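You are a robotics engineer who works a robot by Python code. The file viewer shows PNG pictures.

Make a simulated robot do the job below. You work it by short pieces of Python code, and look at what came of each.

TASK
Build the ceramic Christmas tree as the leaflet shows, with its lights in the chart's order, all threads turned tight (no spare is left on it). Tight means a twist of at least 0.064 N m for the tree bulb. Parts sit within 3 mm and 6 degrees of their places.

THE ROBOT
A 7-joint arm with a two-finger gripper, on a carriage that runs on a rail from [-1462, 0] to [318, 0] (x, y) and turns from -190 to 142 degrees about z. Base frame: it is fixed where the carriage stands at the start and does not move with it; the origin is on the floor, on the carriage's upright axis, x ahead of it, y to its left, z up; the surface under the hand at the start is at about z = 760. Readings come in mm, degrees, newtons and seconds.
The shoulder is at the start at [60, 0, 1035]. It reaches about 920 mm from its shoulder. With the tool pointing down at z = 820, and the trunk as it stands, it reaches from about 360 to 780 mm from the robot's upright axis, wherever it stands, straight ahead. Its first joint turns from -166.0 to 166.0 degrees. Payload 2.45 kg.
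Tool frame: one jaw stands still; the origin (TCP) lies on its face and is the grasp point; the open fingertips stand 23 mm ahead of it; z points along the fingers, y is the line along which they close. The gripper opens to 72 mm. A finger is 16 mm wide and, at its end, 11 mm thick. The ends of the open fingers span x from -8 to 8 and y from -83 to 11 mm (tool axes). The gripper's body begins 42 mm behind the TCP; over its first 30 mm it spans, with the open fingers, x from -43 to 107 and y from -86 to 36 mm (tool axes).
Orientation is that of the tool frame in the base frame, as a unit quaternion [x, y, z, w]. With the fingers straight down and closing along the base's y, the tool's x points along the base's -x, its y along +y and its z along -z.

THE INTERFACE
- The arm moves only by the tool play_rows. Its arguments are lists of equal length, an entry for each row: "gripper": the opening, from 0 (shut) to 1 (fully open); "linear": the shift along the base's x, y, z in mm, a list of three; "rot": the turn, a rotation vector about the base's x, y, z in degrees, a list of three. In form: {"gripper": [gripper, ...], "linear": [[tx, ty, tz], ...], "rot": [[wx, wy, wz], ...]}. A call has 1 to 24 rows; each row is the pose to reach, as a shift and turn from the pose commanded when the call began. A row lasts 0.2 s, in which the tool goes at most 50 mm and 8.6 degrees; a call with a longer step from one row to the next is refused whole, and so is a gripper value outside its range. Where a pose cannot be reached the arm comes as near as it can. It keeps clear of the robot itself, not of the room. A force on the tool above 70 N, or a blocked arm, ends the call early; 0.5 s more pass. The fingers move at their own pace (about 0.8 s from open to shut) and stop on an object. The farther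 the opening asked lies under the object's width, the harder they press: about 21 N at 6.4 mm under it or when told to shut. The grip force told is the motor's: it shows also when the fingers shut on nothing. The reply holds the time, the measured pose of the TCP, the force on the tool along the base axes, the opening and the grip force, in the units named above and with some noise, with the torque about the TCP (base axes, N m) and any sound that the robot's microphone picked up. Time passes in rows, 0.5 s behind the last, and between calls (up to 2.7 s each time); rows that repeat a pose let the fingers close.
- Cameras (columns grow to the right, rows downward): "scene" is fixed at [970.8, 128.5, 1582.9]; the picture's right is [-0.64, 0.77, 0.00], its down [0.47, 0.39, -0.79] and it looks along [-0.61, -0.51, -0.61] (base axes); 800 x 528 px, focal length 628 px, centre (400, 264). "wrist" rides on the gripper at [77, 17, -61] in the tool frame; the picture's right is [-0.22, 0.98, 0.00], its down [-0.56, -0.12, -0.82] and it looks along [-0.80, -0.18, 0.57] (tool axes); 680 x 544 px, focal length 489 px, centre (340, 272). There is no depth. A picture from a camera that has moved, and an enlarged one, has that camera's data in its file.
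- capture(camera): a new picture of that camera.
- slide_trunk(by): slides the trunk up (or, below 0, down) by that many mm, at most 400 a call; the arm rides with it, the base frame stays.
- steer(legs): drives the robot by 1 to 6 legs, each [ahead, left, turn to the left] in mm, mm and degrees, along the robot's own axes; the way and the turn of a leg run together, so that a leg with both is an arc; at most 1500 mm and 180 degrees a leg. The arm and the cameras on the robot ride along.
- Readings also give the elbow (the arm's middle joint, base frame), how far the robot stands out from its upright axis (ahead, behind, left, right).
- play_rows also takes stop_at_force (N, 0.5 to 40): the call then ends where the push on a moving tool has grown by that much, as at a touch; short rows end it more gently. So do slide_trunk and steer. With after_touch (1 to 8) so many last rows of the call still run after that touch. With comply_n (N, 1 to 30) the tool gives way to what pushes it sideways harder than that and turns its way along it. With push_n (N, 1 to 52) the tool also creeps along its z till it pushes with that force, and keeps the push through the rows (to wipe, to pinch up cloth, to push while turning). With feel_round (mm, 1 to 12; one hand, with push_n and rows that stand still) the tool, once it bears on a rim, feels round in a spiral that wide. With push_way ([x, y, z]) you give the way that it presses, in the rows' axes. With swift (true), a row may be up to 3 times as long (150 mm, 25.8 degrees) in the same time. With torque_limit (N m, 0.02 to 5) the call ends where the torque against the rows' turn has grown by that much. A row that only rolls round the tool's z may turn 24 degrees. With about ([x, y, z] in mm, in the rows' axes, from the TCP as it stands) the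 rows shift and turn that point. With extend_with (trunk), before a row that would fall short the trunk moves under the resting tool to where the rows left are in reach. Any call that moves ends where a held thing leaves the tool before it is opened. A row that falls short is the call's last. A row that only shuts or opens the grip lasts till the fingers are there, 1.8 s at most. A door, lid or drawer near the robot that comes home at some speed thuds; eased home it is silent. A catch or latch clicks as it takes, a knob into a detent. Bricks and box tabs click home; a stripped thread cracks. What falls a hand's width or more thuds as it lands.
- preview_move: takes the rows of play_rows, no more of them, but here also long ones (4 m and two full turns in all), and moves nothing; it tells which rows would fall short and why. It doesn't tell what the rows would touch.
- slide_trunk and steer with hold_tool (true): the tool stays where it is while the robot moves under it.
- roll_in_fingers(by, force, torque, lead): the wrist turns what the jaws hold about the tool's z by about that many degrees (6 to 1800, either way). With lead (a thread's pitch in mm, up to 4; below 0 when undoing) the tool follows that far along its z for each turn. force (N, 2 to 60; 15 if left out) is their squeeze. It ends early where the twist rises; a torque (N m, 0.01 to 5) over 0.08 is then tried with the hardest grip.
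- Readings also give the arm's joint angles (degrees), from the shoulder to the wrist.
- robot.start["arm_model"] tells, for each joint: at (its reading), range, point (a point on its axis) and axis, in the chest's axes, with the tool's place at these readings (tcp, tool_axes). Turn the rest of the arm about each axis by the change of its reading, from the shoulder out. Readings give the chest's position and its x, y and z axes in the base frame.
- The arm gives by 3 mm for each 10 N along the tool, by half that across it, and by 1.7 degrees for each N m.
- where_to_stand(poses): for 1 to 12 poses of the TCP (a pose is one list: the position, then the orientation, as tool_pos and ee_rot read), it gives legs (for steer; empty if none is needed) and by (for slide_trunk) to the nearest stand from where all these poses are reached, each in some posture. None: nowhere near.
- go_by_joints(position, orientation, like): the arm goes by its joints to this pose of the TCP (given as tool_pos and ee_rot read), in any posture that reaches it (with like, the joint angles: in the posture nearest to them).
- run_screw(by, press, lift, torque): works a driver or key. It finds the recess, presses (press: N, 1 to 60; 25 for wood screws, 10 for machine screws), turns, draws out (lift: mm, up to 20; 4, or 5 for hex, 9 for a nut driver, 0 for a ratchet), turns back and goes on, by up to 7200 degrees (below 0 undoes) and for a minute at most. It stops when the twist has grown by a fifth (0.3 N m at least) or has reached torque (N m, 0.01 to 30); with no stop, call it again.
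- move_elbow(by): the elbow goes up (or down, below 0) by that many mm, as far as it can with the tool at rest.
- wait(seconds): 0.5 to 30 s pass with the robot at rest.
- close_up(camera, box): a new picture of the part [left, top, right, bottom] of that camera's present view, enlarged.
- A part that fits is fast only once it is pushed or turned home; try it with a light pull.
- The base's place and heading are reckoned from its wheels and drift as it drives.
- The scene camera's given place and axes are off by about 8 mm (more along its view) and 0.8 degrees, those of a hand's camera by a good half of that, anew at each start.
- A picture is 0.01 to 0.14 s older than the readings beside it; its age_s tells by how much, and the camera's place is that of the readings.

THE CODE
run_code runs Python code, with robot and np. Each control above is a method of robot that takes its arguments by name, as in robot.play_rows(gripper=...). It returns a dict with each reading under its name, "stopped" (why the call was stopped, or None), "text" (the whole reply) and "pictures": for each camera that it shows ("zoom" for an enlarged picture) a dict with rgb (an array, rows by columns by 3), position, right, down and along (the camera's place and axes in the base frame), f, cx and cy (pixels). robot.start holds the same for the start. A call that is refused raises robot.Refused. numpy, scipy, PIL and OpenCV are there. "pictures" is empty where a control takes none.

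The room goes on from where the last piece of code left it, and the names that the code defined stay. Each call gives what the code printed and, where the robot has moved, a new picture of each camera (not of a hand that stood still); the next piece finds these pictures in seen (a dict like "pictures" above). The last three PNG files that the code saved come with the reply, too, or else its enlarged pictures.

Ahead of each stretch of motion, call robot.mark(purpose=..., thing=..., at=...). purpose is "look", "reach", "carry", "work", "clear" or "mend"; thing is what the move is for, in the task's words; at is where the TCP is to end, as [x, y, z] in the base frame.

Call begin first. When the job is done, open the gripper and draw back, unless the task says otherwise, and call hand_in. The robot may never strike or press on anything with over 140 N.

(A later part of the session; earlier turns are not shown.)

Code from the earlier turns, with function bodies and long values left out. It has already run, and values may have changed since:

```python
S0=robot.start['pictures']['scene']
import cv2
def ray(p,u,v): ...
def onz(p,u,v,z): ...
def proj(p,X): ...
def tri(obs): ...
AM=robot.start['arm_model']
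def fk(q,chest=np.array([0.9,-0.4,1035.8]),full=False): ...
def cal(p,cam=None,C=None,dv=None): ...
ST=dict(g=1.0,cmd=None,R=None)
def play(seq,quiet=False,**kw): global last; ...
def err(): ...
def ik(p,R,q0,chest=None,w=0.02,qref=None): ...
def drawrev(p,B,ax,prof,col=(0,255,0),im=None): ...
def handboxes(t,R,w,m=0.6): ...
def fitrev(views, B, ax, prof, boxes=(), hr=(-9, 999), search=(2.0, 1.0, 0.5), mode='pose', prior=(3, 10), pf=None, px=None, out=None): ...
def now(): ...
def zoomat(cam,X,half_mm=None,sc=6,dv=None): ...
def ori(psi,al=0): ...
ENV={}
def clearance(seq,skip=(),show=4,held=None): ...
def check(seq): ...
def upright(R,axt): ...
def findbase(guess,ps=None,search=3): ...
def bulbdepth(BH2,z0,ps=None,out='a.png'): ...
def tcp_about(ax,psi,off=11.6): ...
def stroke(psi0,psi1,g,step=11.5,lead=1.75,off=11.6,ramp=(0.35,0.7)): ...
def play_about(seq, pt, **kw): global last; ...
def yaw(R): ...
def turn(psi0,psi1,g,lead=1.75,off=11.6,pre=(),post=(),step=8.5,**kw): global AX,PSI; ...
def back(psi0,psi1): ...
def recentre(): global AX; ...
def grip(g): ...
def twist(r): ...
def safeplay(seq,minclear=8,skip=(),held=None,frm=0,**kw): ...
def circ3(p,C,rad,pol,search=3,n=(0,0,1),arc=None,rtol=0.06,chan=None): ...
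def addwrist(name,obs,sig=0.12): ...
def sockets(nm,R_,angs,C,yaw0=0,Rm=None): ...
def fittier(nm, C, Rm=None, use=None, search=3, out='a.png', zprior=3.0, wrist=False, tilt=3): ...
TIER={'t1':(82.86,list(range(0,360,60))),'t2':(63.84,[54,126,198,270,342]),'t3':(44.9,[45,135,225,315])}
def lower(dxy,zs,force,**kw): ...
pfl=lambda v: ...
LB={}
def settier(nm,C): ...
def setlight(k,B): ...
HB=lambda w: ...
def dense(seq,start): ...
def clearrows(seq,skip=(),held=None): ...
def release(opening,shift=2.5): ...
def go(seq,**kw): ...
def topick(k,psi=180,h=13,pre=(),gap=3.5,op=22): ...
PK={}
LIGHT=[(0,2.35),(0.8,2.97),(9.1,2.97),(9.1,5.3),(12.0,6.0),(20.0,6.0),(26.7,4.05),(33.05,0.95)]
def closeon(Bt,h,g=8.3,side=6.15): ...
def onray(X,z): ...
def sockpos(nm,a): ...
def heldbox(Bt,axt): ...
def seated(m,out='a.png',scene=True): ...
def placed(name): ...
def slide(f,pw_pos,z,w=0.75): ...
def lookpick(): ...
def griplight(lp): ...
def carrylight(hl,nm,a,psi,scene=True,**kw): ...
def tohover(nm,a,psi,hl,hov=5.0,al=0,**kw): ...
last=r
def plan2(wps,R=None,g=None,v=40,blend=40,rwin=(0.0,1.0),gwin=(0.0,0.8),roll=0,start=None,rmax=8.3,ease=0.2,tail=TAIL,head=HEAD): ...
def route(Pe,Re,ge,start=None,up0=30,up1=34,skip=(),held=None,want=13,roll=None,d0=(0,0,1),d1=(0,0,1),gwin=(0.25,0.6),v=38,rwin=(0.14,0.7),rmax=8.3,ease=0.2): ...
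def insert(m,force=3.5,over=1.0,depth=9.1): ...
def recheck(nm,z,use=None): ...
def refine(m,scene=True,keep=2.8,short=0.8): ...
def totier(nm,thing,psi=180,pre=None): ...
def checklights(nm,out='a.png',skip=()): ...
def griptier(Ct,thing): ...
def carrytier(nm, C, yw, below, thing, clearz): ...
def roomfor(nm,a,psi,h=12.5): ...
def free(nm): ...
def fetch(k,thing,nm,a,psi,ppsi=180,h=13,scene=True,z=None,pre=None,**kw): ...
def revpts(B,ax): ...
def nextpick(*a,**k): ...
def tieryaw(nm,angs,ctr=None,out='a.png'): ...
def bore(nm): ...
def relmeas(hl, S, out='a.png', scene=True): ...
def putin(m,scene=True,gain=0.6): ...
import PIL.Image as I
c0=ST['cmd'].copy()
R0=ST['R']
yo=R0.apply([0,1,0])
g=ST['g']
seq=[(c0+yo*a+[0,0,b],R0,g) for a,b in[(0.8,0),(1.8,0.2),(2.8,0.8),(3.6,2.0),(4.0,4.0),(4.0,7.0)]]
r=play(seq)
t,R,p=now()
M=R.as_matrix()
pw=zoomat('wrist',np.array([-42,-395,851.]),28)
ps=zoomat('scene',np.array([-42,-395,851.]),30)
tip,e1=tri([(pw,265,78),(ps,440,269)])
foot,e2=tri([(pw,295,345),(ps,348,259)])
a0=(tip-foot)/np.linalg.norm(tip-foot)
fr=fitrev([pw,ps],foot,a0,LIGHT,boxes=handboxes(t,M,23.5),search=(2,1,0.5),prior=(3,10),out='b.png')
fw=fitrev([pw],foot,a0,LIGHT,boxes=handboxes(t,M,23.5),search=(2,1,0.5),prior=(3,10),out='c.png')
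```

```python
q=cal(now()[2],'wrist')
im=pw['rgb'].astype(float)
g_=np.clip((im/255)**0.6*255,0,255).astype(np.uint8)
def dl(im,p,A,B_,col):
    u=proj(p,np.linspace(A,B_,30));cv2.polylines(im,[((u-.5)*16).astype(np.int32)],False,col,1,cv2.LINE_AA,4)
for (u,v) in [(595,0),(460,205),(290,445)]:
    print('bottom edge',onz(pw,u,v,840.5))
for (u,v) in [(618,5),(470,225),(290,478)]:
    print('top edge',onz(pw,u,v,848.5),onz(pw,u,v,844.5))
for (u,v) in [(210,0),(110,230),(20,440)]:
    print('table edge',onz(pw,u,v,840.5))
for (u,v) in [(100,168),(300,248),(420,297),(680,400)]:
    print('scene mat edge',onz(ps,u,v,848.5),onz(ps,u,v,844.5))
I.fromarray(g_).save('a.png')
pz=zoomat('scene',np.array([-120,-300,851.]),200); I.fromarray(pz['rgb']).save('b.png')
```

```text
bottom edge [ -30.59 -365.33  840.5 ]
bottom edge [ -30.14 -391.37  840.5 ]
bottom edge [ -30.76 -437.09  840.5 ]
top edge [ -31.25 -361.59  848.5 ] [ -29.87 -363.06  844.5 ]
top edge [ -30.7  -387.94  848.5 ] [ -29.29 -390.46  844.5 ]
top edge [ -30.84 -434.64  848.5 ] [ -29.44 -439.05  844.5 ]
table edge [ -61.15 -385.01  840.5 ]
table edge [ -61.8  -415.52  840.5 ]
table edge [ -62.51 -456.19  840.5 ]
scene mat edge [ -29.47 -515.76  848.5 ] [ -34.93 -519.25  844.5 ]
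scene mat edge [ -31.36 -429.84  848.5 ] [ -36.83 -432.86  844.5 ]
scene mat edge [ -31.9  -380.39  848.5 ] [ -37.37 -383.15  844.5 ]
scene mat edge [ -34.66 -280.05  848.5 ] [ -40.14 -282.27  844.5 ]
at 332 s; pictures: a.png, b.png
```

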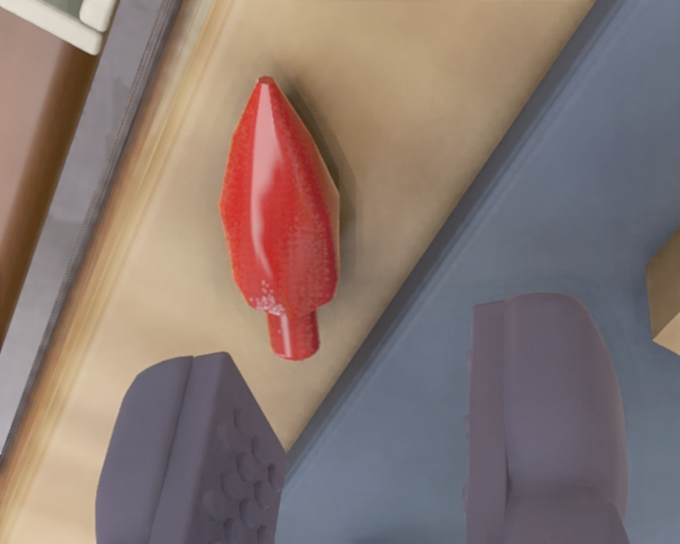

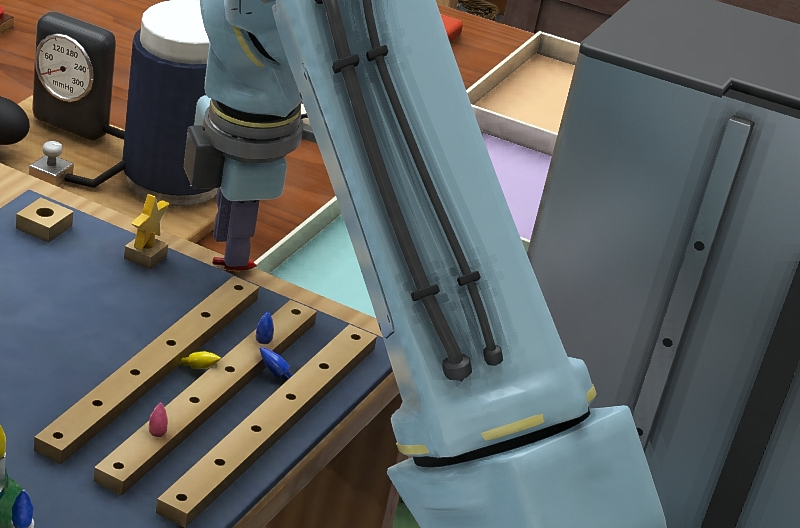

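```python
ZTAB=840.5
def tiltgrasp(B,ax,beta,hA=19,under=4.5,dpsi=0,side=5.9):
    # light with foot B, axis ax (lying); camera-up grip; finger corner A (x=-8,z=23) 'under' mm below the axis at h=hA
    az=np.degrees(np.arctan2(ax[1],ax[0]));Rg=ori(az-180+dpsi,beta);u=np.array([0,0,1.])-ax*ax[2];u/=np.linalg.norm(u)
    A=B+ax*hA-u*under;T=A-Rg.apply([-8,-side,23]);return T,Rg,Rg.inv().apply(B-T),Rg.inv().apply(ax)
qn=np.array(last['joint angles']);CHn=np.array(last['chest position'])
setlight('redM1',LB['redM1']);ENV.pop('redM1')
for beta in(45,50,55):
    T,Rg,Bt,axt=tiltgrasp(fr['B'],fr['ax'],beta)
    q,e=ik(T,Rg,np.r_[qn[:6],70],chest=CHn);print('beta',beta,'T',T,'Bt',Bt,'axt',axt,'q',q.round(0),round(e,2),'elbow',fk(q,CHn,True)[2][3].round(0))
    near=[k for k in ENV];print('  ',clearance([(T,Rg,20/72)],show=5))
    S=sockpos('t3',45)
    for psi in(-15,0,15,30,45,60,75,90):
        Ri=upright(ori(psi,-(90-beta)),axt);Ti=S-[0,0,9.1]-Ri.apply(Bt)
        keep=ENV['t3'];ENV['t3']=keep[:len(keep)-20*4]
        c=min(clearrows([(Ti,Ri,18/72),(Ti+Ri.apply([0,2.8,0]),Ri,18/72)]));ENV['t3']=keep
        q,e=ik(Ti,Ri,[40,0,0,120,0,50,-60],chest=CHn)
        print('   psi',psi,c,'q',q.round(0),round(e,2))
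print(S)
```

```text
beta 45 T [ -57.85 -391.41  863.92] Bt [ 8.62 -5.9  33.25] axt [-0.71  0.   -0.71] q [126.  47. -31. 103.  55.  82.  15.] 0.0 elbow [ 114. -244. 1221.]
clear [('mat', (-6.5, 'moving', 0)), ('racks', (10.6, 'body', 0)), ('blue22', (39.0, 'body', 0)), ('star', (50.6, 'fixed', 0)), ('lean', (59.8, 'body', 0))]
   -6.5
   psi -15 (-0.9, 'fixed', 't3') q [ 114.   48.   88.  124.  -90.  115. -172.] 130.42
   psi 0 (1.8, 'fixed', 't3') q [ 52.  19.  -3. 114. -64.  95. 114.] 0.0
   psi 15 (6.2, 'fixed', 't3') q [ 50.  16.  -2. 120. -67.  85. 112.] 0.0
   psi 30 (10.3, 'fixed', 't3') q [ 48.  11.  -2. 126. -72.  76. 111.] 0.0
   psi 45 (12.1, 'fixed', 't3') q [ 48.   7.  -1. 132. -77.  65. 110.] 0.0
   psi 60 (9.7, 'moving', 't3') q [ 50.   2.  -1. 138. -83.  53. 109.] 0.0
   psi 75 (5.0, 'moving', 't3') q [ 53.  -2.  -0. 143. -90.  39. 109.] 0.0
   psi 90 (0.1, 'moving', 't3') q [  59.   -6.   -1.  147. -102.   24.  112.] 0.57
beta 50 T [ -58.72 -389.75  862.91] Bt [ 7.66 -5.9  34.66] axt [-0.64  0.   -0.77] q [128.  48. -31. 104.  56.  88.  10.] 0.0 elbow [ 104. -244. 1213.]
clear [('mat', (-6.5, 'moving', 0)), ('racks', (6.5, 'body', 0)), ('blue22', (39.4, 'body', 0)), ('star', (51.3, 'fixed', 0)), ('lean', (59.6, 'body', 0))]
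   -6.5
   psi -15 (-1.1, 'fixed', 't3') q [ 116.   47.   90.  125.  -90.  112. -172.] 124.53
   psi 0 (1.8, 'fixed', 't3') q [ 53.  17.  -3. 114. -59.  91. 113.] 0.0
   psi 15 (6.2, 'fixed', 't3') q [ 51.  14.  -2. 119. -63.  82. 110.] 0.0
   psi 30 (10.3, 'fixed', 't3') q [ 50.  10.  -2. 125. -66.  72. 107.] 0.0
   psi 45 (12.1, 'fixed', 't3') q [ 50.   6.  -1. 131. -70.  62. 104.] 0.0
   psi 60 (9.7, 'moving', 't3') q [ 52.   1.  -1. 136. -74.  50. 101.] 0.0
   psi 75 (5.0, 'moving', 't3') q [ 56.  -3.  -0. 141. -78.  37.  97.] 0.0
   psi 90 (-0.0, 'moving', 't3') q [ 62.  -6.  -0. 144. -80.  21.  91.] 0.01
beta 55 T [ -59.54 -388.18  861.74] Bt [ 6.59 -5.9  35.98] axt [-0.57  0.   -0.82] q [129.  49. -30. 104.  57.  94.   4.] 0.0 elbow [  94. -243. 1205.]
clear [('mat', (-6.5, 'moving', 0)), ('racks', (4.3, 'body', 0)), ('blue22', (40.0, 'body', 0)), ('star', (52.2, 'fixed', 0)), ('lean', (59.5, 'body', 0))]
   -6.5
   psi -15 (-1.3, 'fixed', 't3') q [ 119.   47.   93.  126.  -90.  109. -172.] 118.62
   psi 0 (1.7, 'fixed', 't3') q [ 55.  16.  -3. 114. -55.  87. 112.] 0.0
   psi 15 (6.2, 'fixed', 't3') q [ 53.  12.  -2. 119. -58.  78. 108.] 0.0
   psi 30 (10.3, 'fixed', 't3') q [ 52.   9.  -2. 125. -61.  69. 103.] 0.0
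   psi 45 (12.1, 'fixed', 't3') q [ 52.   5.  -1. 130. -63.  59.  98.] 0.0
   psi 60 (9.7, 'moving', 't3') q [ 54.   1.  -1. 134. -65.  48.  92.] 0.0
   psi 75 (5.0, 'moving', 't3') q [ 58.  -3.  -0. 138. -64.  36.  83.] 0.0
   psi 90 (-0.2, 'moving', 't3') q [ 64.  -5.   0. 141. -57.  22.  67.] 0.0
[ 425.75 -346.16  994.95]
at 332 s; pictures: none, as the robot has not moved
```

```python
def matgap(T,Rg,w):
    g=np.array([[x,y,z] for x in np.linspace(-8,8,33) for y in(-w-11,-w-5,-w) for z in np.linspace(5,23,37)]);P=T+Rg.apply(g)
    dx=-30.6-P[:,0];dz=P[:,2]-848.5
    d=np.where((dx>0)&(dz>0),np.hypot(dx,dz),np.maximum(dx,dz));return d.min().round(1),(P[:,2].min()-ZTAB).round(1)
for beta in(45,50):
  for dps in(0,-8):
    for hA in(18,19,20):
        out=[]
        for sh in(0,2,4):
            T,Rg,Bt,axt=tiltgrasp(fr['B'],fr['ax'],beta,hA=hA,dpsi=dps);T=T+Rg.apply([0,sh,0]);out.append(matgap(T,Rg,11.8))
        print(beta,dps,hA,out)
T,Rg,Bt,axt=tiltgrasp(fr['B'],fr['ax'],50,hA=19,dpsi=-4)
Th=T+Rg.apply([0,7,-16]);print(Th,matgap(Th,Rg,22))
resync_=now()
seq=route(Th,Rg,22/72,up0=30,up1=25,d1=Rg.apply([0,0,-1]),roll=135-(-66.5));check(seq)
print(clearance(dense(seq,(ST['cmd'],ST['R'],ST['g']))))
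for q in seq[::3]:print(q[0].round(0),round(yaw(q[1])),q[1].apply([0,0,1]).round(2))
```

```text
45 0 18 [(np.float64(-0.8), np.float64(1.5)), (np.float64(0.4), np.float64(1.5)), (np.float64(2.0), np.float64(1.5))]
45 0 19 [(np.float64(-0.5), np.float64(1.5)), (np.float64(0.8), np.float64(1.5)), (np.float64(2.4), np.float64(1.5))]
45 0 20 [(np.float64(-0.2), np.float64(1.5)), (np.float64(1.2), np.float64(1.5)), (np.float64(2.9), np.float64(1.5))]
45 -8 18 [(np.float64(-1.0), np.float64(1.5)), (np.float64(0.4), np.float64(1.5)), (np.float64(2.2), np.float64(1.5))]
45 -8 19 [(np.float64(-0.7), np.float64(1.5)), (np.float64(0.9), np.float64(1.5)), (np.float64(2.7), np.float64(1.5))]
45 -8 20 [(np.float64(-0.4), np.float64(1.5)), (np.float64(1.3), np.float64(1.5)), (np.float64(3.1), np.float64(1.5))]
50 0 18 [(np.float64(-0.6), np.float64(1.5)), (np.float64(0.9), np.float64(1.5)), (np.float64(2.5), np.float64(1.5))]
50 0 19 [(np.float64(-0.2), np.float64(1.5)), (np.float64(1.3), np.float64(1.5)), (np.float64(2.9), np.float64(1.5))]
50 0 20 [(np.float64(0.1), np.float64(1.5)), (np.float64(1.7), np.float64(1.5)), (np.float64(3.4), np.float64(1.5))]
50 -8 18 [(np.float64(-0.8), np.float64(1.5)), (np.float64(0.8), np.float64(1.5)), (np.float64(2.6), np.float64(1.5))]
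50 -8 19 [(np.float64(-0.4), np.float64(1.5)), (np.float64(1.2), np.float64(1.5)), (np.float64(3.0), np.float64(1.5))]
50 -8 20 [(np.float64(-0.1), np.float64(1.5)), (np.float64(1.7), np.float64(1.5)), (np.float64(3.5), np.float64(1.5))]
[ -69.42 -380.56  873.19] (np.float64(5.2), np.float64(11.8))
route rows 50 extra 0 0 margin 1.9 (14.9, 'moving', 'mat') end (3.8, 'moving', 'mat')
preview 50 every row is in reach
clear [('mat', (3.8, 'moving', 49)), ('racks', (8.5, 'fixed', 0)), ('star', (31.8, 'body', 0)), ('blue22', (49.3, 'body', 49))]
3.8
[ -27. -390.  890.] 135 [ 0.  0. -1.]
[ -27. -390.  897.] 135 [ 0.  0. -1.]
[ -27. -390.  904.] 135 [ 0.  0. -1.]
[ -28. -390.  911.] 116 [ 0.03 -0.07 -1.  ]
[ -32. -387.  914.] 95 [ 0.07 -0.16 -0.99]
[ -38. -384.  912.] 72 [ 0.11 -0.24 -0.96]
[ -43. -381.  909.] 48 [ 0.14 -0.33 -0.93]
[ -48. -378.  906.] 26 [ 0.18 -0.42 -0.89]
[ -54. -376.  903.] 6 [ 0.22 -0.5  -0.84]
[ -59. -373.  900.] -13 [ 0.25 -0.57 -0.78]
[ -64. -370.  897.] -33 [ 0.28 -0.63 -0.72]
[ -70. -367.  893.] -58 [ 0.3  -0.69 -0.66]
[ -75. -364.  890.] -66 [ 0.31 -0.7  -0.64]
[ -76. -366.  886.] -66 [ 0.31 -0.7  -0.64]
[ -74. -371.  882.] -66 [ 0.31 -0.7  -0.64]
[ -71. -376.  877.] -66 [ 0.31 -0.7  -0.64]
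[ -70. -380.  874.] -66 [ 0.31 -0.7  -0.64]
at 332 s; pictures: scene, wrist
```

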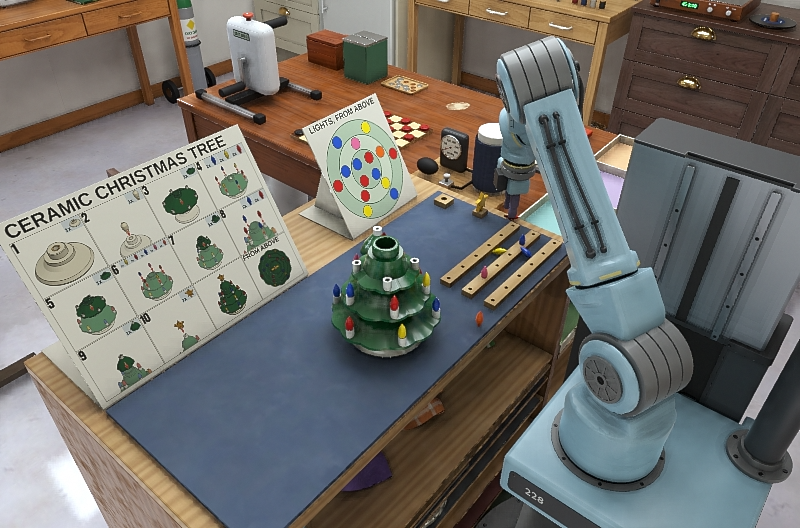

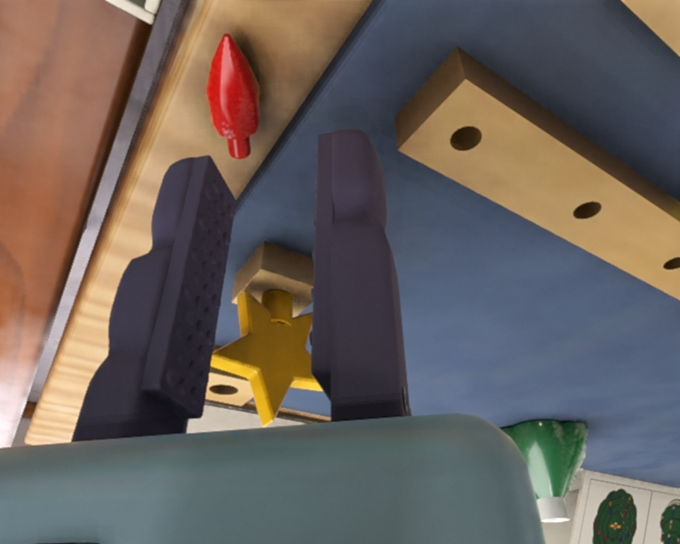

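```python
sc=cal(S0)
for z in(760,780,800): print('cuff base',onz(sc,490,185,z).round(0))
b=onz(sc,490,180,780);o,d=ray(sc,490,130);s=(b[:2]-o[:2])@d[:2]/(d[:2]@d[:2]);print('top',(o+s*d).round(0))
ENV['redM1']=np.array([fr['B']+fr['ax']*h+r*np.array([np.cos(a)*0.887,np.cos(a)*0.46,np.sin(a)]) for h,r in[(0,3),(9,5.3),(12,6),(16,6),(20,6),(26.7,4),(33,1)] for a in np.linspace(0,6.28,12)])
seq=route(Th,Rg,22/72,up0=32,up1=25,d1=Rg.apply([0,0,-1]),roll=135-(-66.5),rwin=(0.06,0.88),ease=0.1,skip=('redM1',));check(seq)
print(clearance(dense(seq,(ST['cmd'],ST['R'],ST['g']))),len(seq))
robot.mark(purpose='mend',thing='red light',at=Th.tolist())
r=go(seq)
t,R,p=now();M=R.as_matrix()
pw=zoomat('wrist',fr['B']+fr['ax']*16,28);ps=zoomat('scene',fr['B']+fr['ax']*16+[0,0,10],30)
I.fromarray(pw['rgb']).save('a.png');I.fromarray(ps['rgb']).save('c.png')
f2=fitrev([pw,ps],fr['B'],fr['ax'],LIGHT,boxes=handboxes(t,M,22),search=(2,1,0.5),prior=(3,10),out='b.png')
print(f2['B'],f2['ax'],f2['med'],f2['n'])
```

```text
cuff base [-258. -583.  760.]
cuff base [-229. -566.  780.]
cuff base [-199. -548.  800.]
top [-243. -590.  917.]
route rows 33 extra 0 24 margin 3.0 (3.8, 'moving', 'mat') end (3.8, 'moving', 'mat')
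preview 33 every row is in reach
clear [('mat', (3.8, 'moving', 32)), ('redM1', (8.5, 'moving', 32)), ('racks', (9.7, 'fixed', 0)), ('star', (33.1, 'body', 0))]
3.8 33
preview 33 every row is in reach
time_s: 335.9 | tool_pos: [-59.1, -373.3, 914.7] | wrist_force: [0.7, 0.4, 0.9] | moment: [0.0, -0.01, 0.03] | width: 23.1 | grasp_force: 0.0 | joint angles: [111.9, 43.0, -48.9, 102.7, 45.4, 79.5, -57.7] | joints allow a turn about the tool's z of: [280.0, -110.0]
time_s: 339.5 | tool_pos: [-68.9, -381.8, 874.0] | wrist_force: [0.3, 0.8, -0.1] | moment: [0.01, 0.0, 0.0] | width: 22.5 | grasp_force: 0.0 | joint angles: [117.0, 54.8, -51.0, 104.4, 58.6, 106.4, 2.6] | joints allow a turn about the tool's z of: [200.0, -100.0]
pos err [ 0.94 -1.27 -0.05] rot err [-0.22  0.1   0.18]
[ -38.97 -414.78  846.4 ] [-0.47  0.88 -0.  ] 0.08662251319026737 [159, 94]
at 340 s; pictures: scene, wrist, a.png, c.png, b.png
```

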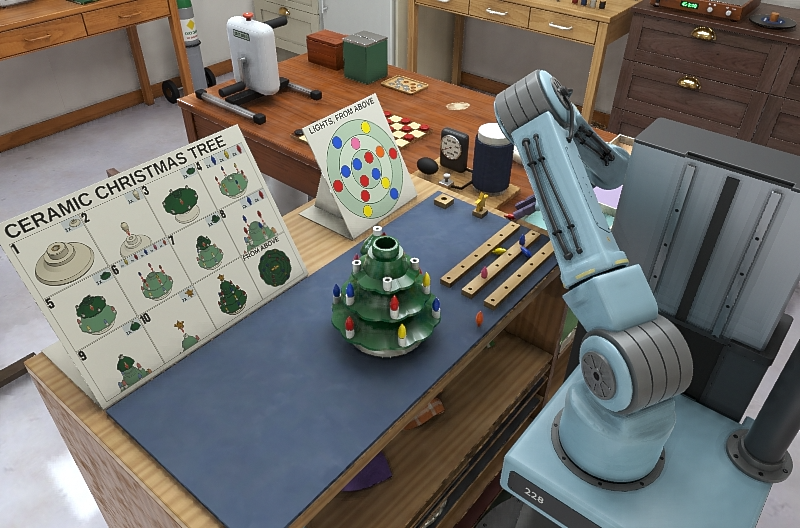

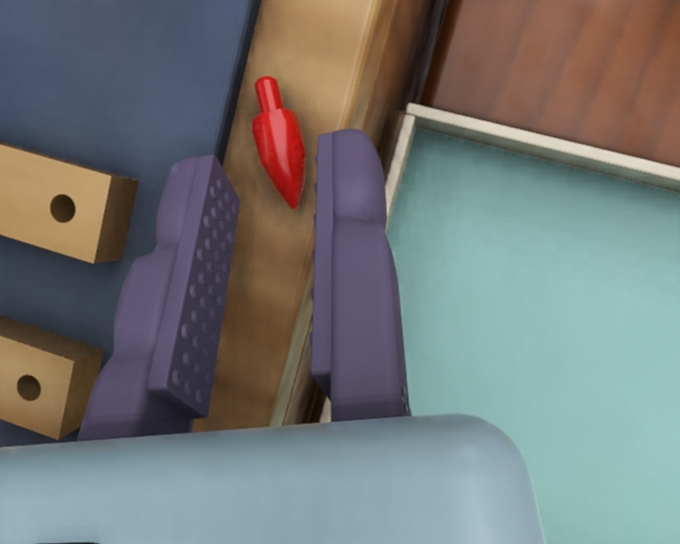

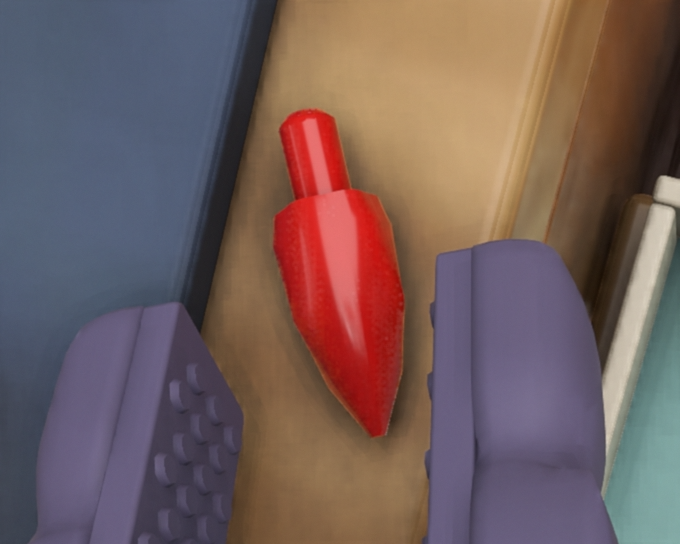

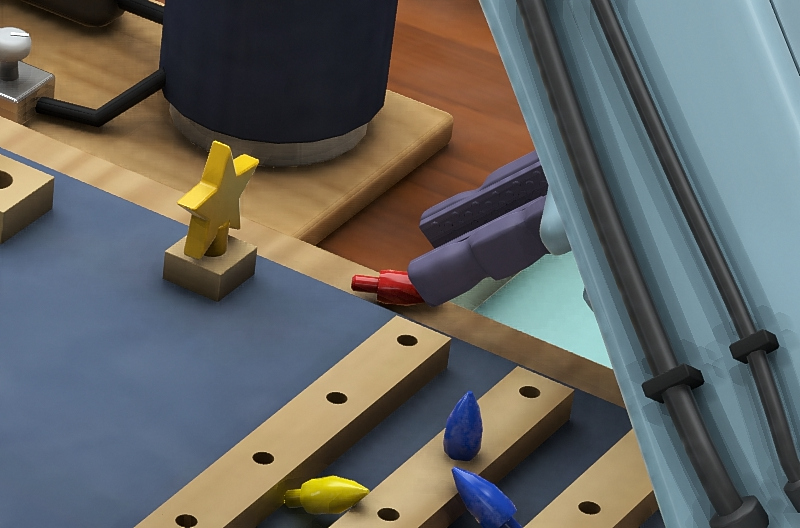

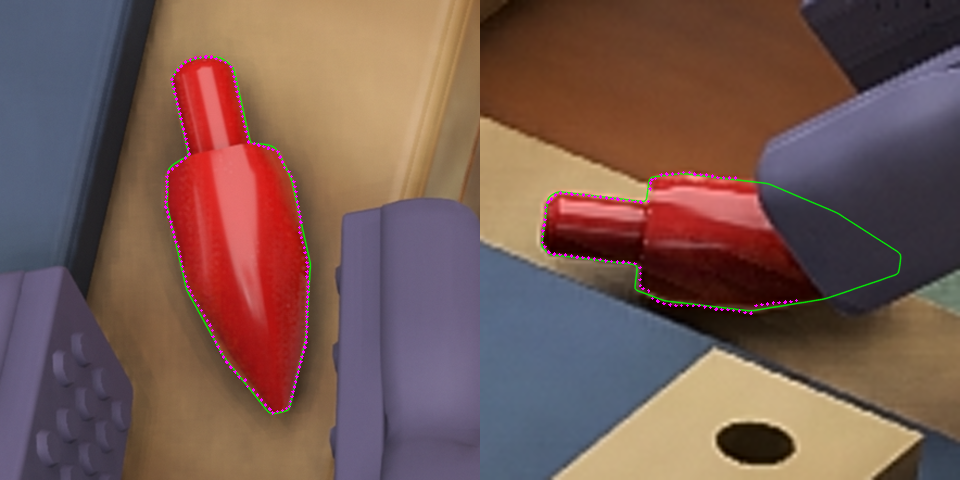

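```python
T,Rg,Bt,axt=tiltgrasp(f2['B'],f2['ax'],50,hA=19,dpsi=-4,under=4.7)
t,R,p=now();Tf=T+Rg.apply([0,5.5,0]);d=Tf-t;print(d,matgap(Tf,Rg,17.5))
c0=ST['cmd'].copy();R0=ST['R']
seq=[(c0+d*s,R0,w/72) for s,w in[(0.22,20.5),(0.46,18.5),(0.66,17.5),(0.82,17.5),(0.93,17.5),(1,17.5)]]
robot.mark(purpose='mend',thing='red light',at=Tf.tolist())
r=play(seq,stop_at_force=3)
t,R,p=now();M=R.as_matrix();print('off',t-Tf,'corner above table',(t+M@[-8,0,23])[2]-ZTAB,(t+M@[-8,-17,23])[2]-ZTAB)
pw=zoomat('wrist',fr['B']+fr['ax']*16,28);ps=zoomat('scene',fr['B']+fr['ax']*16+[0,0,10],30)
I.fromarray(pw['rgb']).save('a.png');I.fromarray(ps['rgb']).save('c.png')
f3=fitrev([pw],f2['B'],f2['ax'],LIGHT,boxes=handboxes(t,M,17.5),search=(2.5,1,0.5),prior=(1,6),out='b.png')
print(f3['B'],f3['ax'],f3['med'],f3['n'],'tool',M.T@(f3['B']+16*f3['ax']-t))
```

```text
[  5.1   -9.44 -10.61] (np.float64(-0.4), np.float64(1.1))
time_s: 341.0 | tool_pos: [-63.5, -391.1, 861.1] | wrist_force: [-1.0, -0.7, -0.2] | moment: [0.0, 0.02, 0.03] | width: 16.6 | grasp_force: 0.0 | joint angles: [116.2, 56.1, -50.6, 104.3, 60.6, 105.7, 2.6] | joints allow a turn about the tool's z of: [200.0, -120.0]
off [-0.68  0.66 -1.45] corner above table -0.29733804688487453 -0.3541186156741105
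[ -40.09 -415.91  844.85] [-0.44  0.9  -0.02] 0.07757325662129544 [140] tool [ -1.9  -11.09  23.5 ]
at 341 s; pictures: scene, wrist, a.png, c.png, b.png
```

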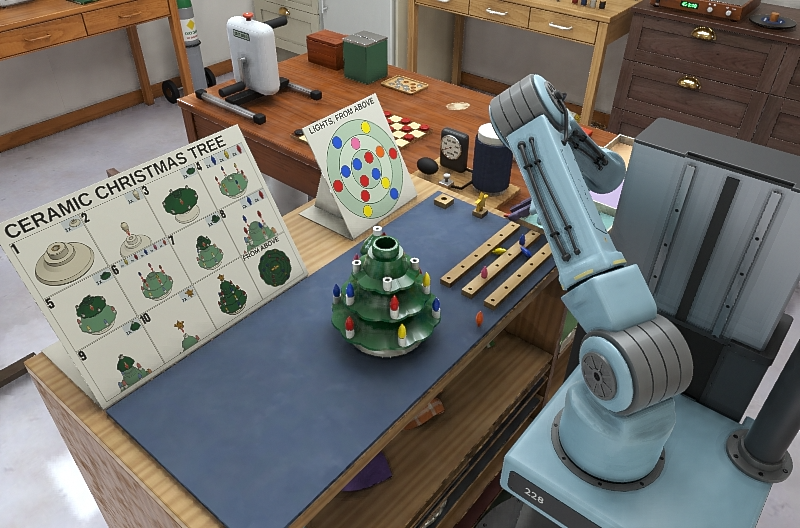

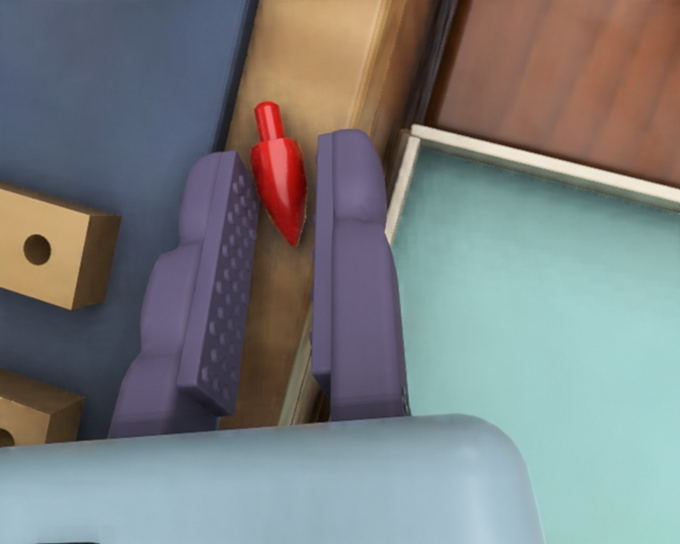

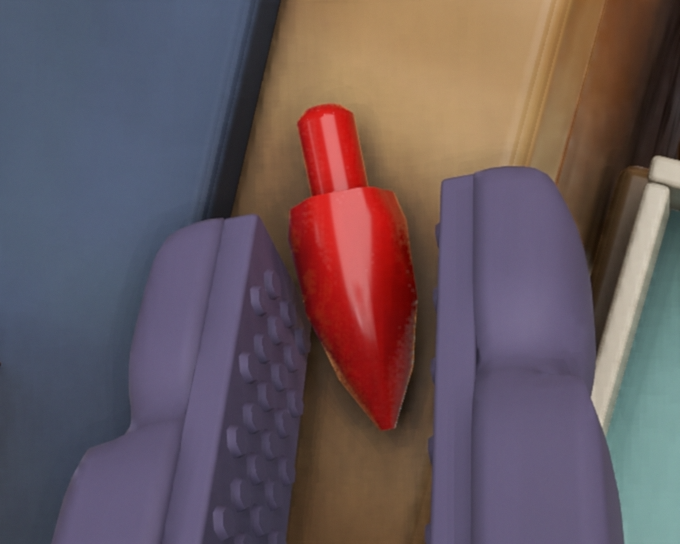

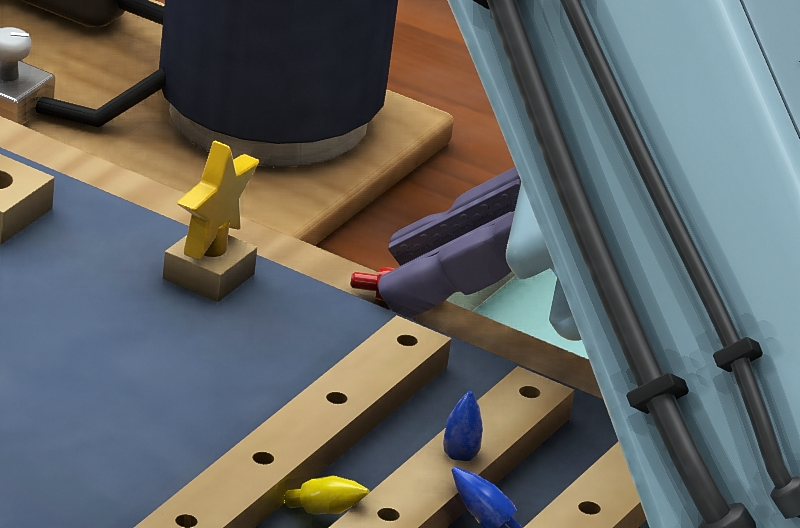

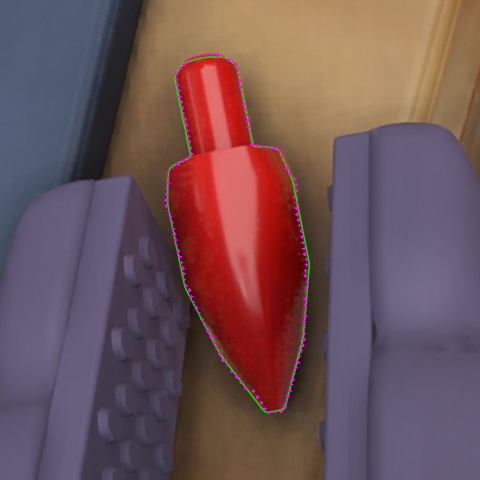

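```python
c0=ST['cmd'].copy();R0=ST['R'];d=R0.apply([0.64*2,-1.2,0.77*2])+[0,0,0.2]
robot.mark(purpose='mend',thing='red light',at=(c0+d).tolist())
r=play([(c0+0.5*d,R0,13.8/72),(c0+d,R0,13.8/72),(c0+d,R0,8.3/72),(c0+d,R0,8.3/72)])
t,R,p=now();M=R.as_matrix();print('corner above table',(t+M@[-8,0,23])[2]-ZTAB)
Bg=f2['B']+R0.apply([0,3.5,0])
pw=zoomat('wrist',Bg+fr['ax']*16,28);ps=zoomat('scene',Bg+fr['ax']*16+[0,0,10],30)
I.fromarray(pw['rgb']).save('a.png')
f4=fitrev([pw,ps],Bg,M@np.array([-0.643,0,-0.766]),LIGHT,boxes=handboxes(t,M,12),search=(2.5,1,0.5),prior=(2,6),out='b.png')
f5=fitrev([pw],f4['B'],f4['ax'],LIGHT,boxes=handboxes(t,M,12),search=(1,0.5),prior=(2,6),out='c.png')
for f in(f4,f5):
    f['Bt']=M.T@(f['B']-t);f['axt']=M.T@f['ax'];print(f['B'],f['ax'],f['med'],f['n'],'tool',f['Bt'],f['axt'].round(3).tolist(),'h16',f['Bt']+16*f['axt'])
```

```text
time_s: 342.3 | tool_pos: [-62.7, -392.2, 862.7] | wrist_force: [-0.3, -0.1, 0.2] | mean force: [-0.12, 0.02, 0.65] | moment: [0.02, -0.02, -0.04] | width: 11.4 | grasp_force: 9.6 | joint angles: [115.7, 55.9, -50.7, 104.4, 60.7, 105.6, 3.0] | joints allow a turn about the tool's z of: [200.0, -120.0]
corner above table 1.4371274789430117
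[ -42.74 -417.65  845.39] [-0.33  0.94  0.06] 0.09429140446783327 [72, 25] tool [ 6.45 -7.62 34.89] [-0.591, -0.078, -0.803] h16 [-3.01 -8.87 22.05]
[ -43.36 -417.55  847.26] [-0.33  0.94  0.07] 0.09818609280730373 [67] tool [ 7.67 -7.09 33.44] [-0.58, -0.08, -0.811] h16 [-1.61 -8.37 20.46]
at 342 s; pictures: scene, wrist, a.png, b.png, c.png
```

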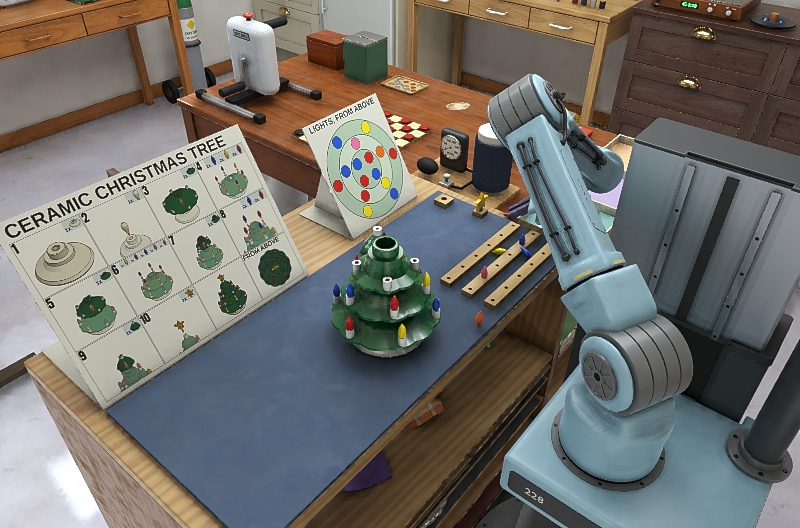

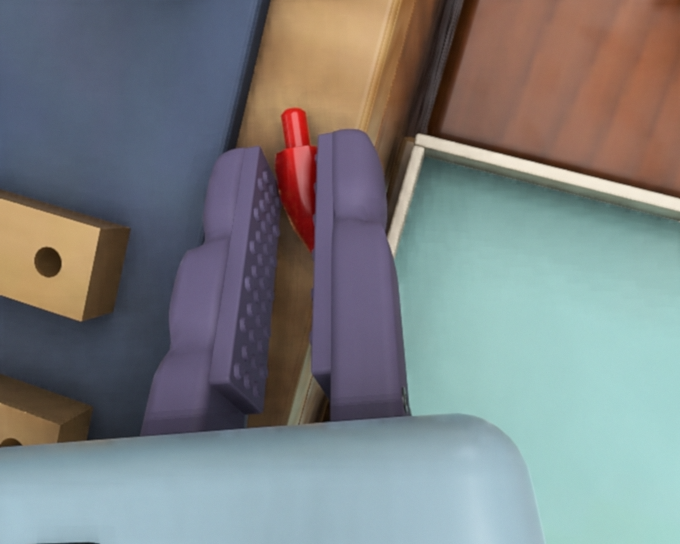

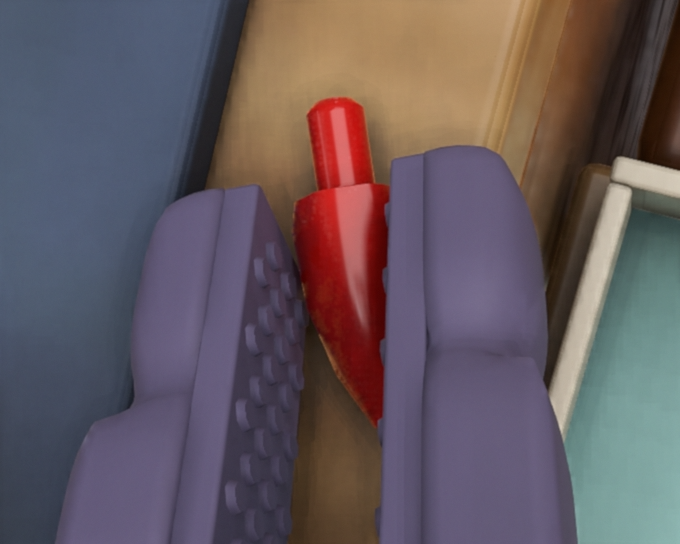

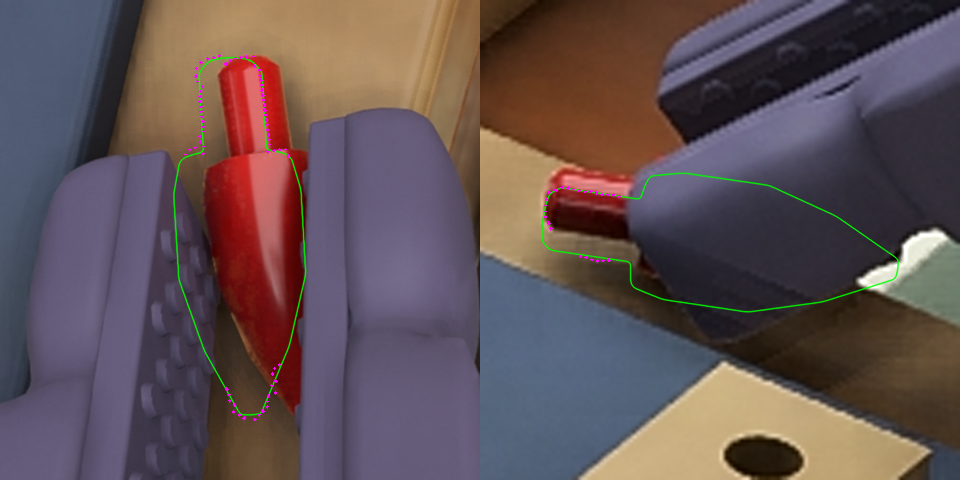

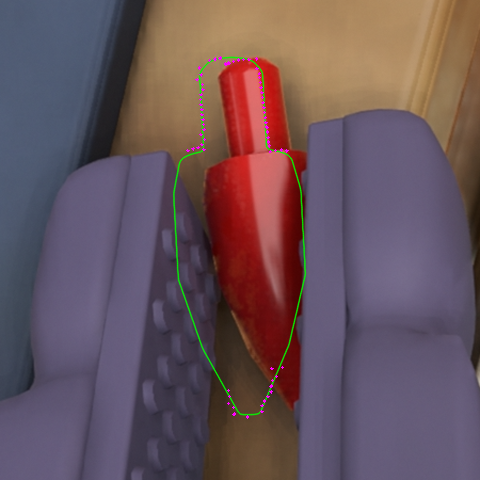

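```python
foot,e2=tri([(pw,335,101),(ps,*proj(ps,t+M@[7,-5.75,34.4]))]);print(M.T@(foot-t),e2)
f4=fitrev([pw,ps],t+M@[7,-5.75,34.4],M@np.array([-0.643,0,-0.766]),LIGHT,boxes=handboxes(t,M,12),search=(1.3,0.8,0.45),prior=(2,6),out='b.png')
f5=fitrev([pw],f4['B'],f4['ax'],LIGHT,boxes=handboxes(t,M,12),search=(0.8,0.45),prior=(1,3),out='c.png')
for f in(f4,f5):
    f['Bt']=M.T@(f['B']-t);f['axt']=M.T@f['ax'];print(f['B'],f['ax'],f['med'],f['n'],'tool',f['Bt'],f['axt'].round(3).tolist(),'h16',f['Bt']+16*f['axt'])
```

```text
[ 6.95 -5.61 34.47] [0.01, 0.01]
[ -44.83 -418.11  846.54] [-0.39  0.92 -0.03] 0.050489088715114656 [68, 31] tool [ 7.07 -5.52 33.84] [-0.666, -0.011, -0.746] h16 [-3.59 -5.71 21.91]
[ -43.83 -418.4   843.38] [-0.38  0.92 -0.03] 0.05938706327704346 [68] tool [ 5.07 -6.33 36.37] [-0.665, -0.019, -0.747] h16 [-5.57 -6.64 24.42]
at 342 s; pictures: b.png, c.png
```

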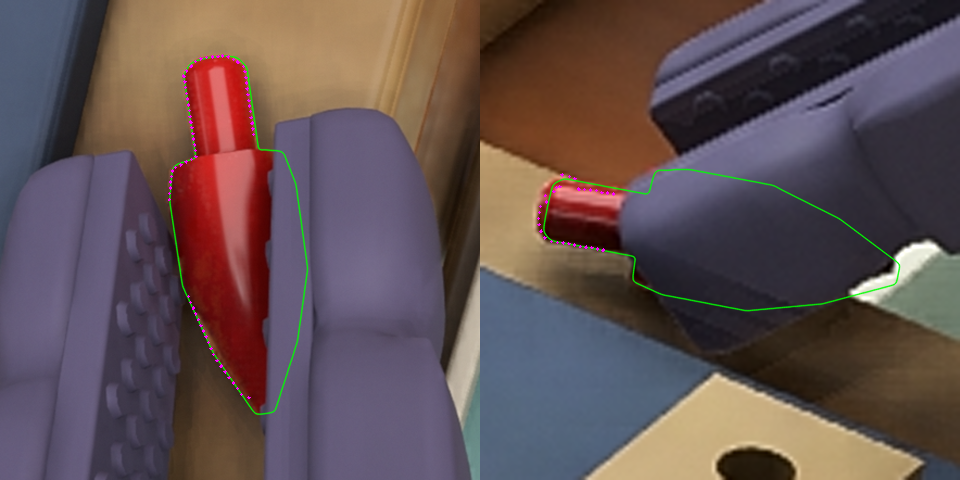

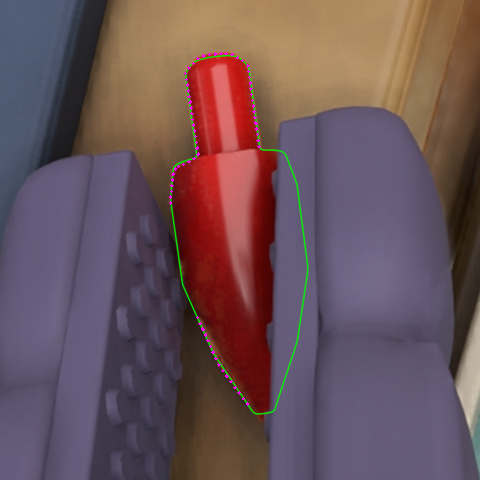

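```python
hl=dict(Bt=np.array([7.05,-5.6,34.0]),axt=np.array([-0.655,-0.006,-0.755]));hl['axt']/=np.linalg.norm(hl['axt'])
PK.update(k='redM1',thing='red light');print(PK)
seq,Tg=tohover('t3',45,45,hl,hov=6.0,al=-41,rwin=(0.12,0.78));check(seq)
print(clearance(dense(seq,(ST['cmd'],ST['R'],ST['g']))[3:],show=8),len(seq))
for q in seq[::2]:print(q[0].round(0),round(yaw(q[1])),q[1].apply([0,0,1]).round(2),clearrows([q]))
```

```text
{'k': 'redM1', 'h': 13, 'psi': 135, 'nm': 't3', 'a': 225, 'S': array([ 360.34, -408.13,  994.95]), 'thing': 'red light'}
route rows 28 extra 24 36 margin 0.8 (13.8, 'held', 't3') end (2.5, 'held', 't3')
preview 28 every row is in reach
clear [('t3', (13.9, 'moving', 80)), ('mat', (25.3, 'moving', 0)), ('racks', (29.6, 'body', 0)), ('t2_54', (33.0, 'moving', 80)), ('t2', (36.5, 'moving', 80)), ('star', (44.1, 'fixed', 1)), ('t3_225', (47.7, 'fixed', 58)), ('blue22', (48.9, 'body', 0))]
13.9 28
[ -62. -392.  867.] -66 [ 0.31 -0.7  -0.64] [(-2.7, 'fixed', 'mat')]
[ -61. -392.  895.] -66 [ 0.31 -0.7  -0.64] [(25.3, 'moving', 'mat')]
[ -25. -388.  936.] -53 [ 0.25 -0.69 -0.67] [(48.1, 'fixed', 'star')]
[  32. -382.  955.] -38 [ 0.17 -0.68 -0.71] [(62.4, 'body', 'blue22')]
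[  89. -376.  975.] -26 [ 0.09 -0.66 -0.75] [(84.4, 'moving', 'racks')]
[ 146. -370.  995.] -17 [-0.   -0.64 -0.77] [(96.0, 'moving', 'pink25')]
[ 204. -364. 1015.] -8 [-0.1  -0.61 -0.79] [(58.8, 'cam', 't3')]
[ 261. -358. 1034.] 1 [-0.19 -0.58 -0.8 ] [(25.0, 'cam', 't3')]
[ 318. -351. 1054.] 11 [-0.28 -0.54 -0.79] [(41.2, 'cam', 't3')]
[ 375. -345. 1074.] 24 [-0.37 -0.51 -0.78] [(23.5, 'fixed', 't3')]
[ 432. -339. 1083.] 39 [-0.44 -0.47 -0.76] [(39.3, 'moving', 't3')]
[ 442. -338. 1051.] 45 [-0.47 -0.46 -0.76] [(21.8, 'moving', 't3')]
[ 442. -338. 1036.] 45 [-0.47 -0.46 -0.76] [(17.2, 'moving', 't3')]
[ 442. -338. 1032.] 45 [-0.47 -0.46 -0.76] [(14.4, 'moving', 't3')]
at 342 s; pictures: scene, wrist
```

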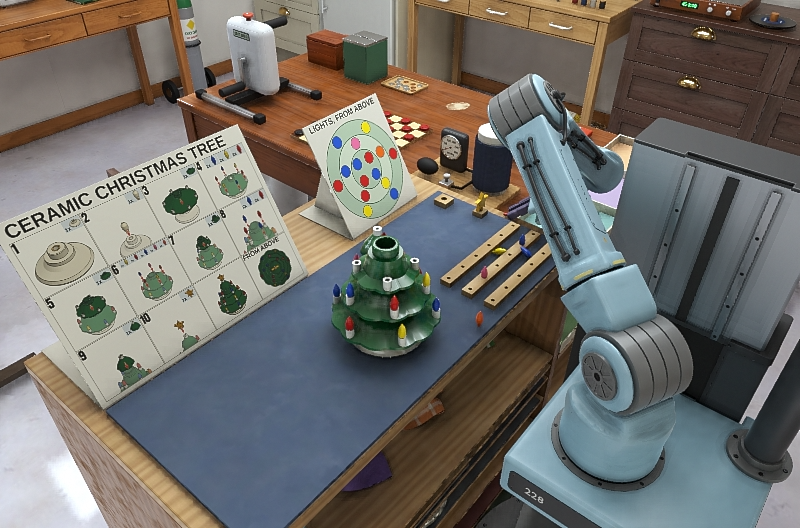

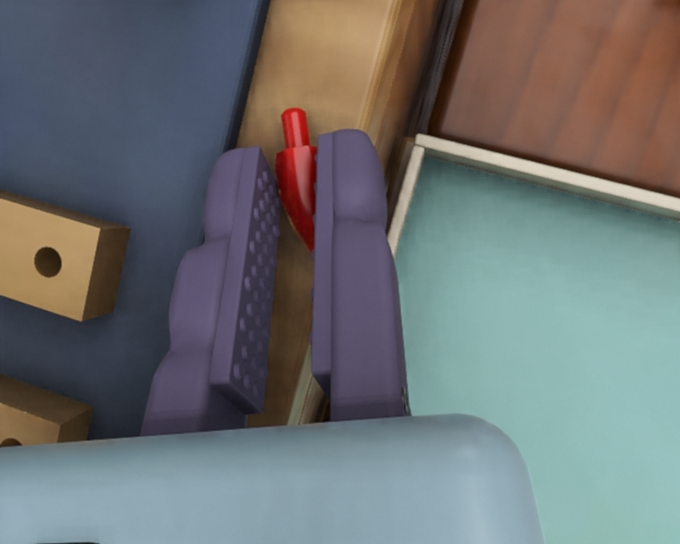

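```python
seq,Tg=tohover('t3',45,45,hl,hov=6.0,al=-41,rwin=(0.12,0.78),want=22,v=34)
robot.mark(purpose='carry',thing='red light',at=(Tg-[0,0,15]).tolist());r=go(seq)
t,R,p=now();M=R.as_matrix();S=PK['S']
pw=zoomat('wrist',S+[0,0,12],26);ps=zoomat('scene',S+[0,0,15])
im=drawrev(pw,t+M@hl['Bt'],M@hl['axt'],LIGHT,(0,255,0));pw2=dict(pw);pw2['rgb']=im
im=drawrev(pw2,S,[0,0,1],[(0,6.65)],(0,255,255));I.fromarray(im).save('a.png');I.fromarray(ps['rgb']).save('b.png')
print(pw['position']-S)
```

```text
route rows 28 extra 24 48 margin 0.7 (22.7, 'held', 't3') end (2.5, 'held', 't3')
preview 28 every row is in reach
time_s: 345.6 | tool_pos: [235.5, -357.7, 1031.9] | wrist_force: [-0.1, -0.3, 0.5] | moment: [0.0, 0.04, 0.0] | width: 11.4 | grasp_force: 8.7 | joint angles: [20.5, 39.3, -112.6, 139.7, 67.2, 57.0, -17.2] | joints allow a turn about the tool's z of: [250.0, -220.0]
time_s: 348.8 | tool_pos: [442.4, -338.8, 1031.8] | wrist_force: [-0.2, 0.1, -0.8] | moment: [0.01, 0.0, -0.03] | width: 11.4 | grasp_force: 9.3 | joint angles: [-8.3, 69.4, -114.7, 129.9, 34.8, 63.0, -7.3] | joints allow a turn about the tool's z of: [230.0, -270.0]
pos err [ 0.25  0.2  -0.51] rot err [-0.05  0.02 -0.05]
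[98.14 61.91 33.  ]
at 349 s; pictures: scene, wrist, a.png, b.png
```

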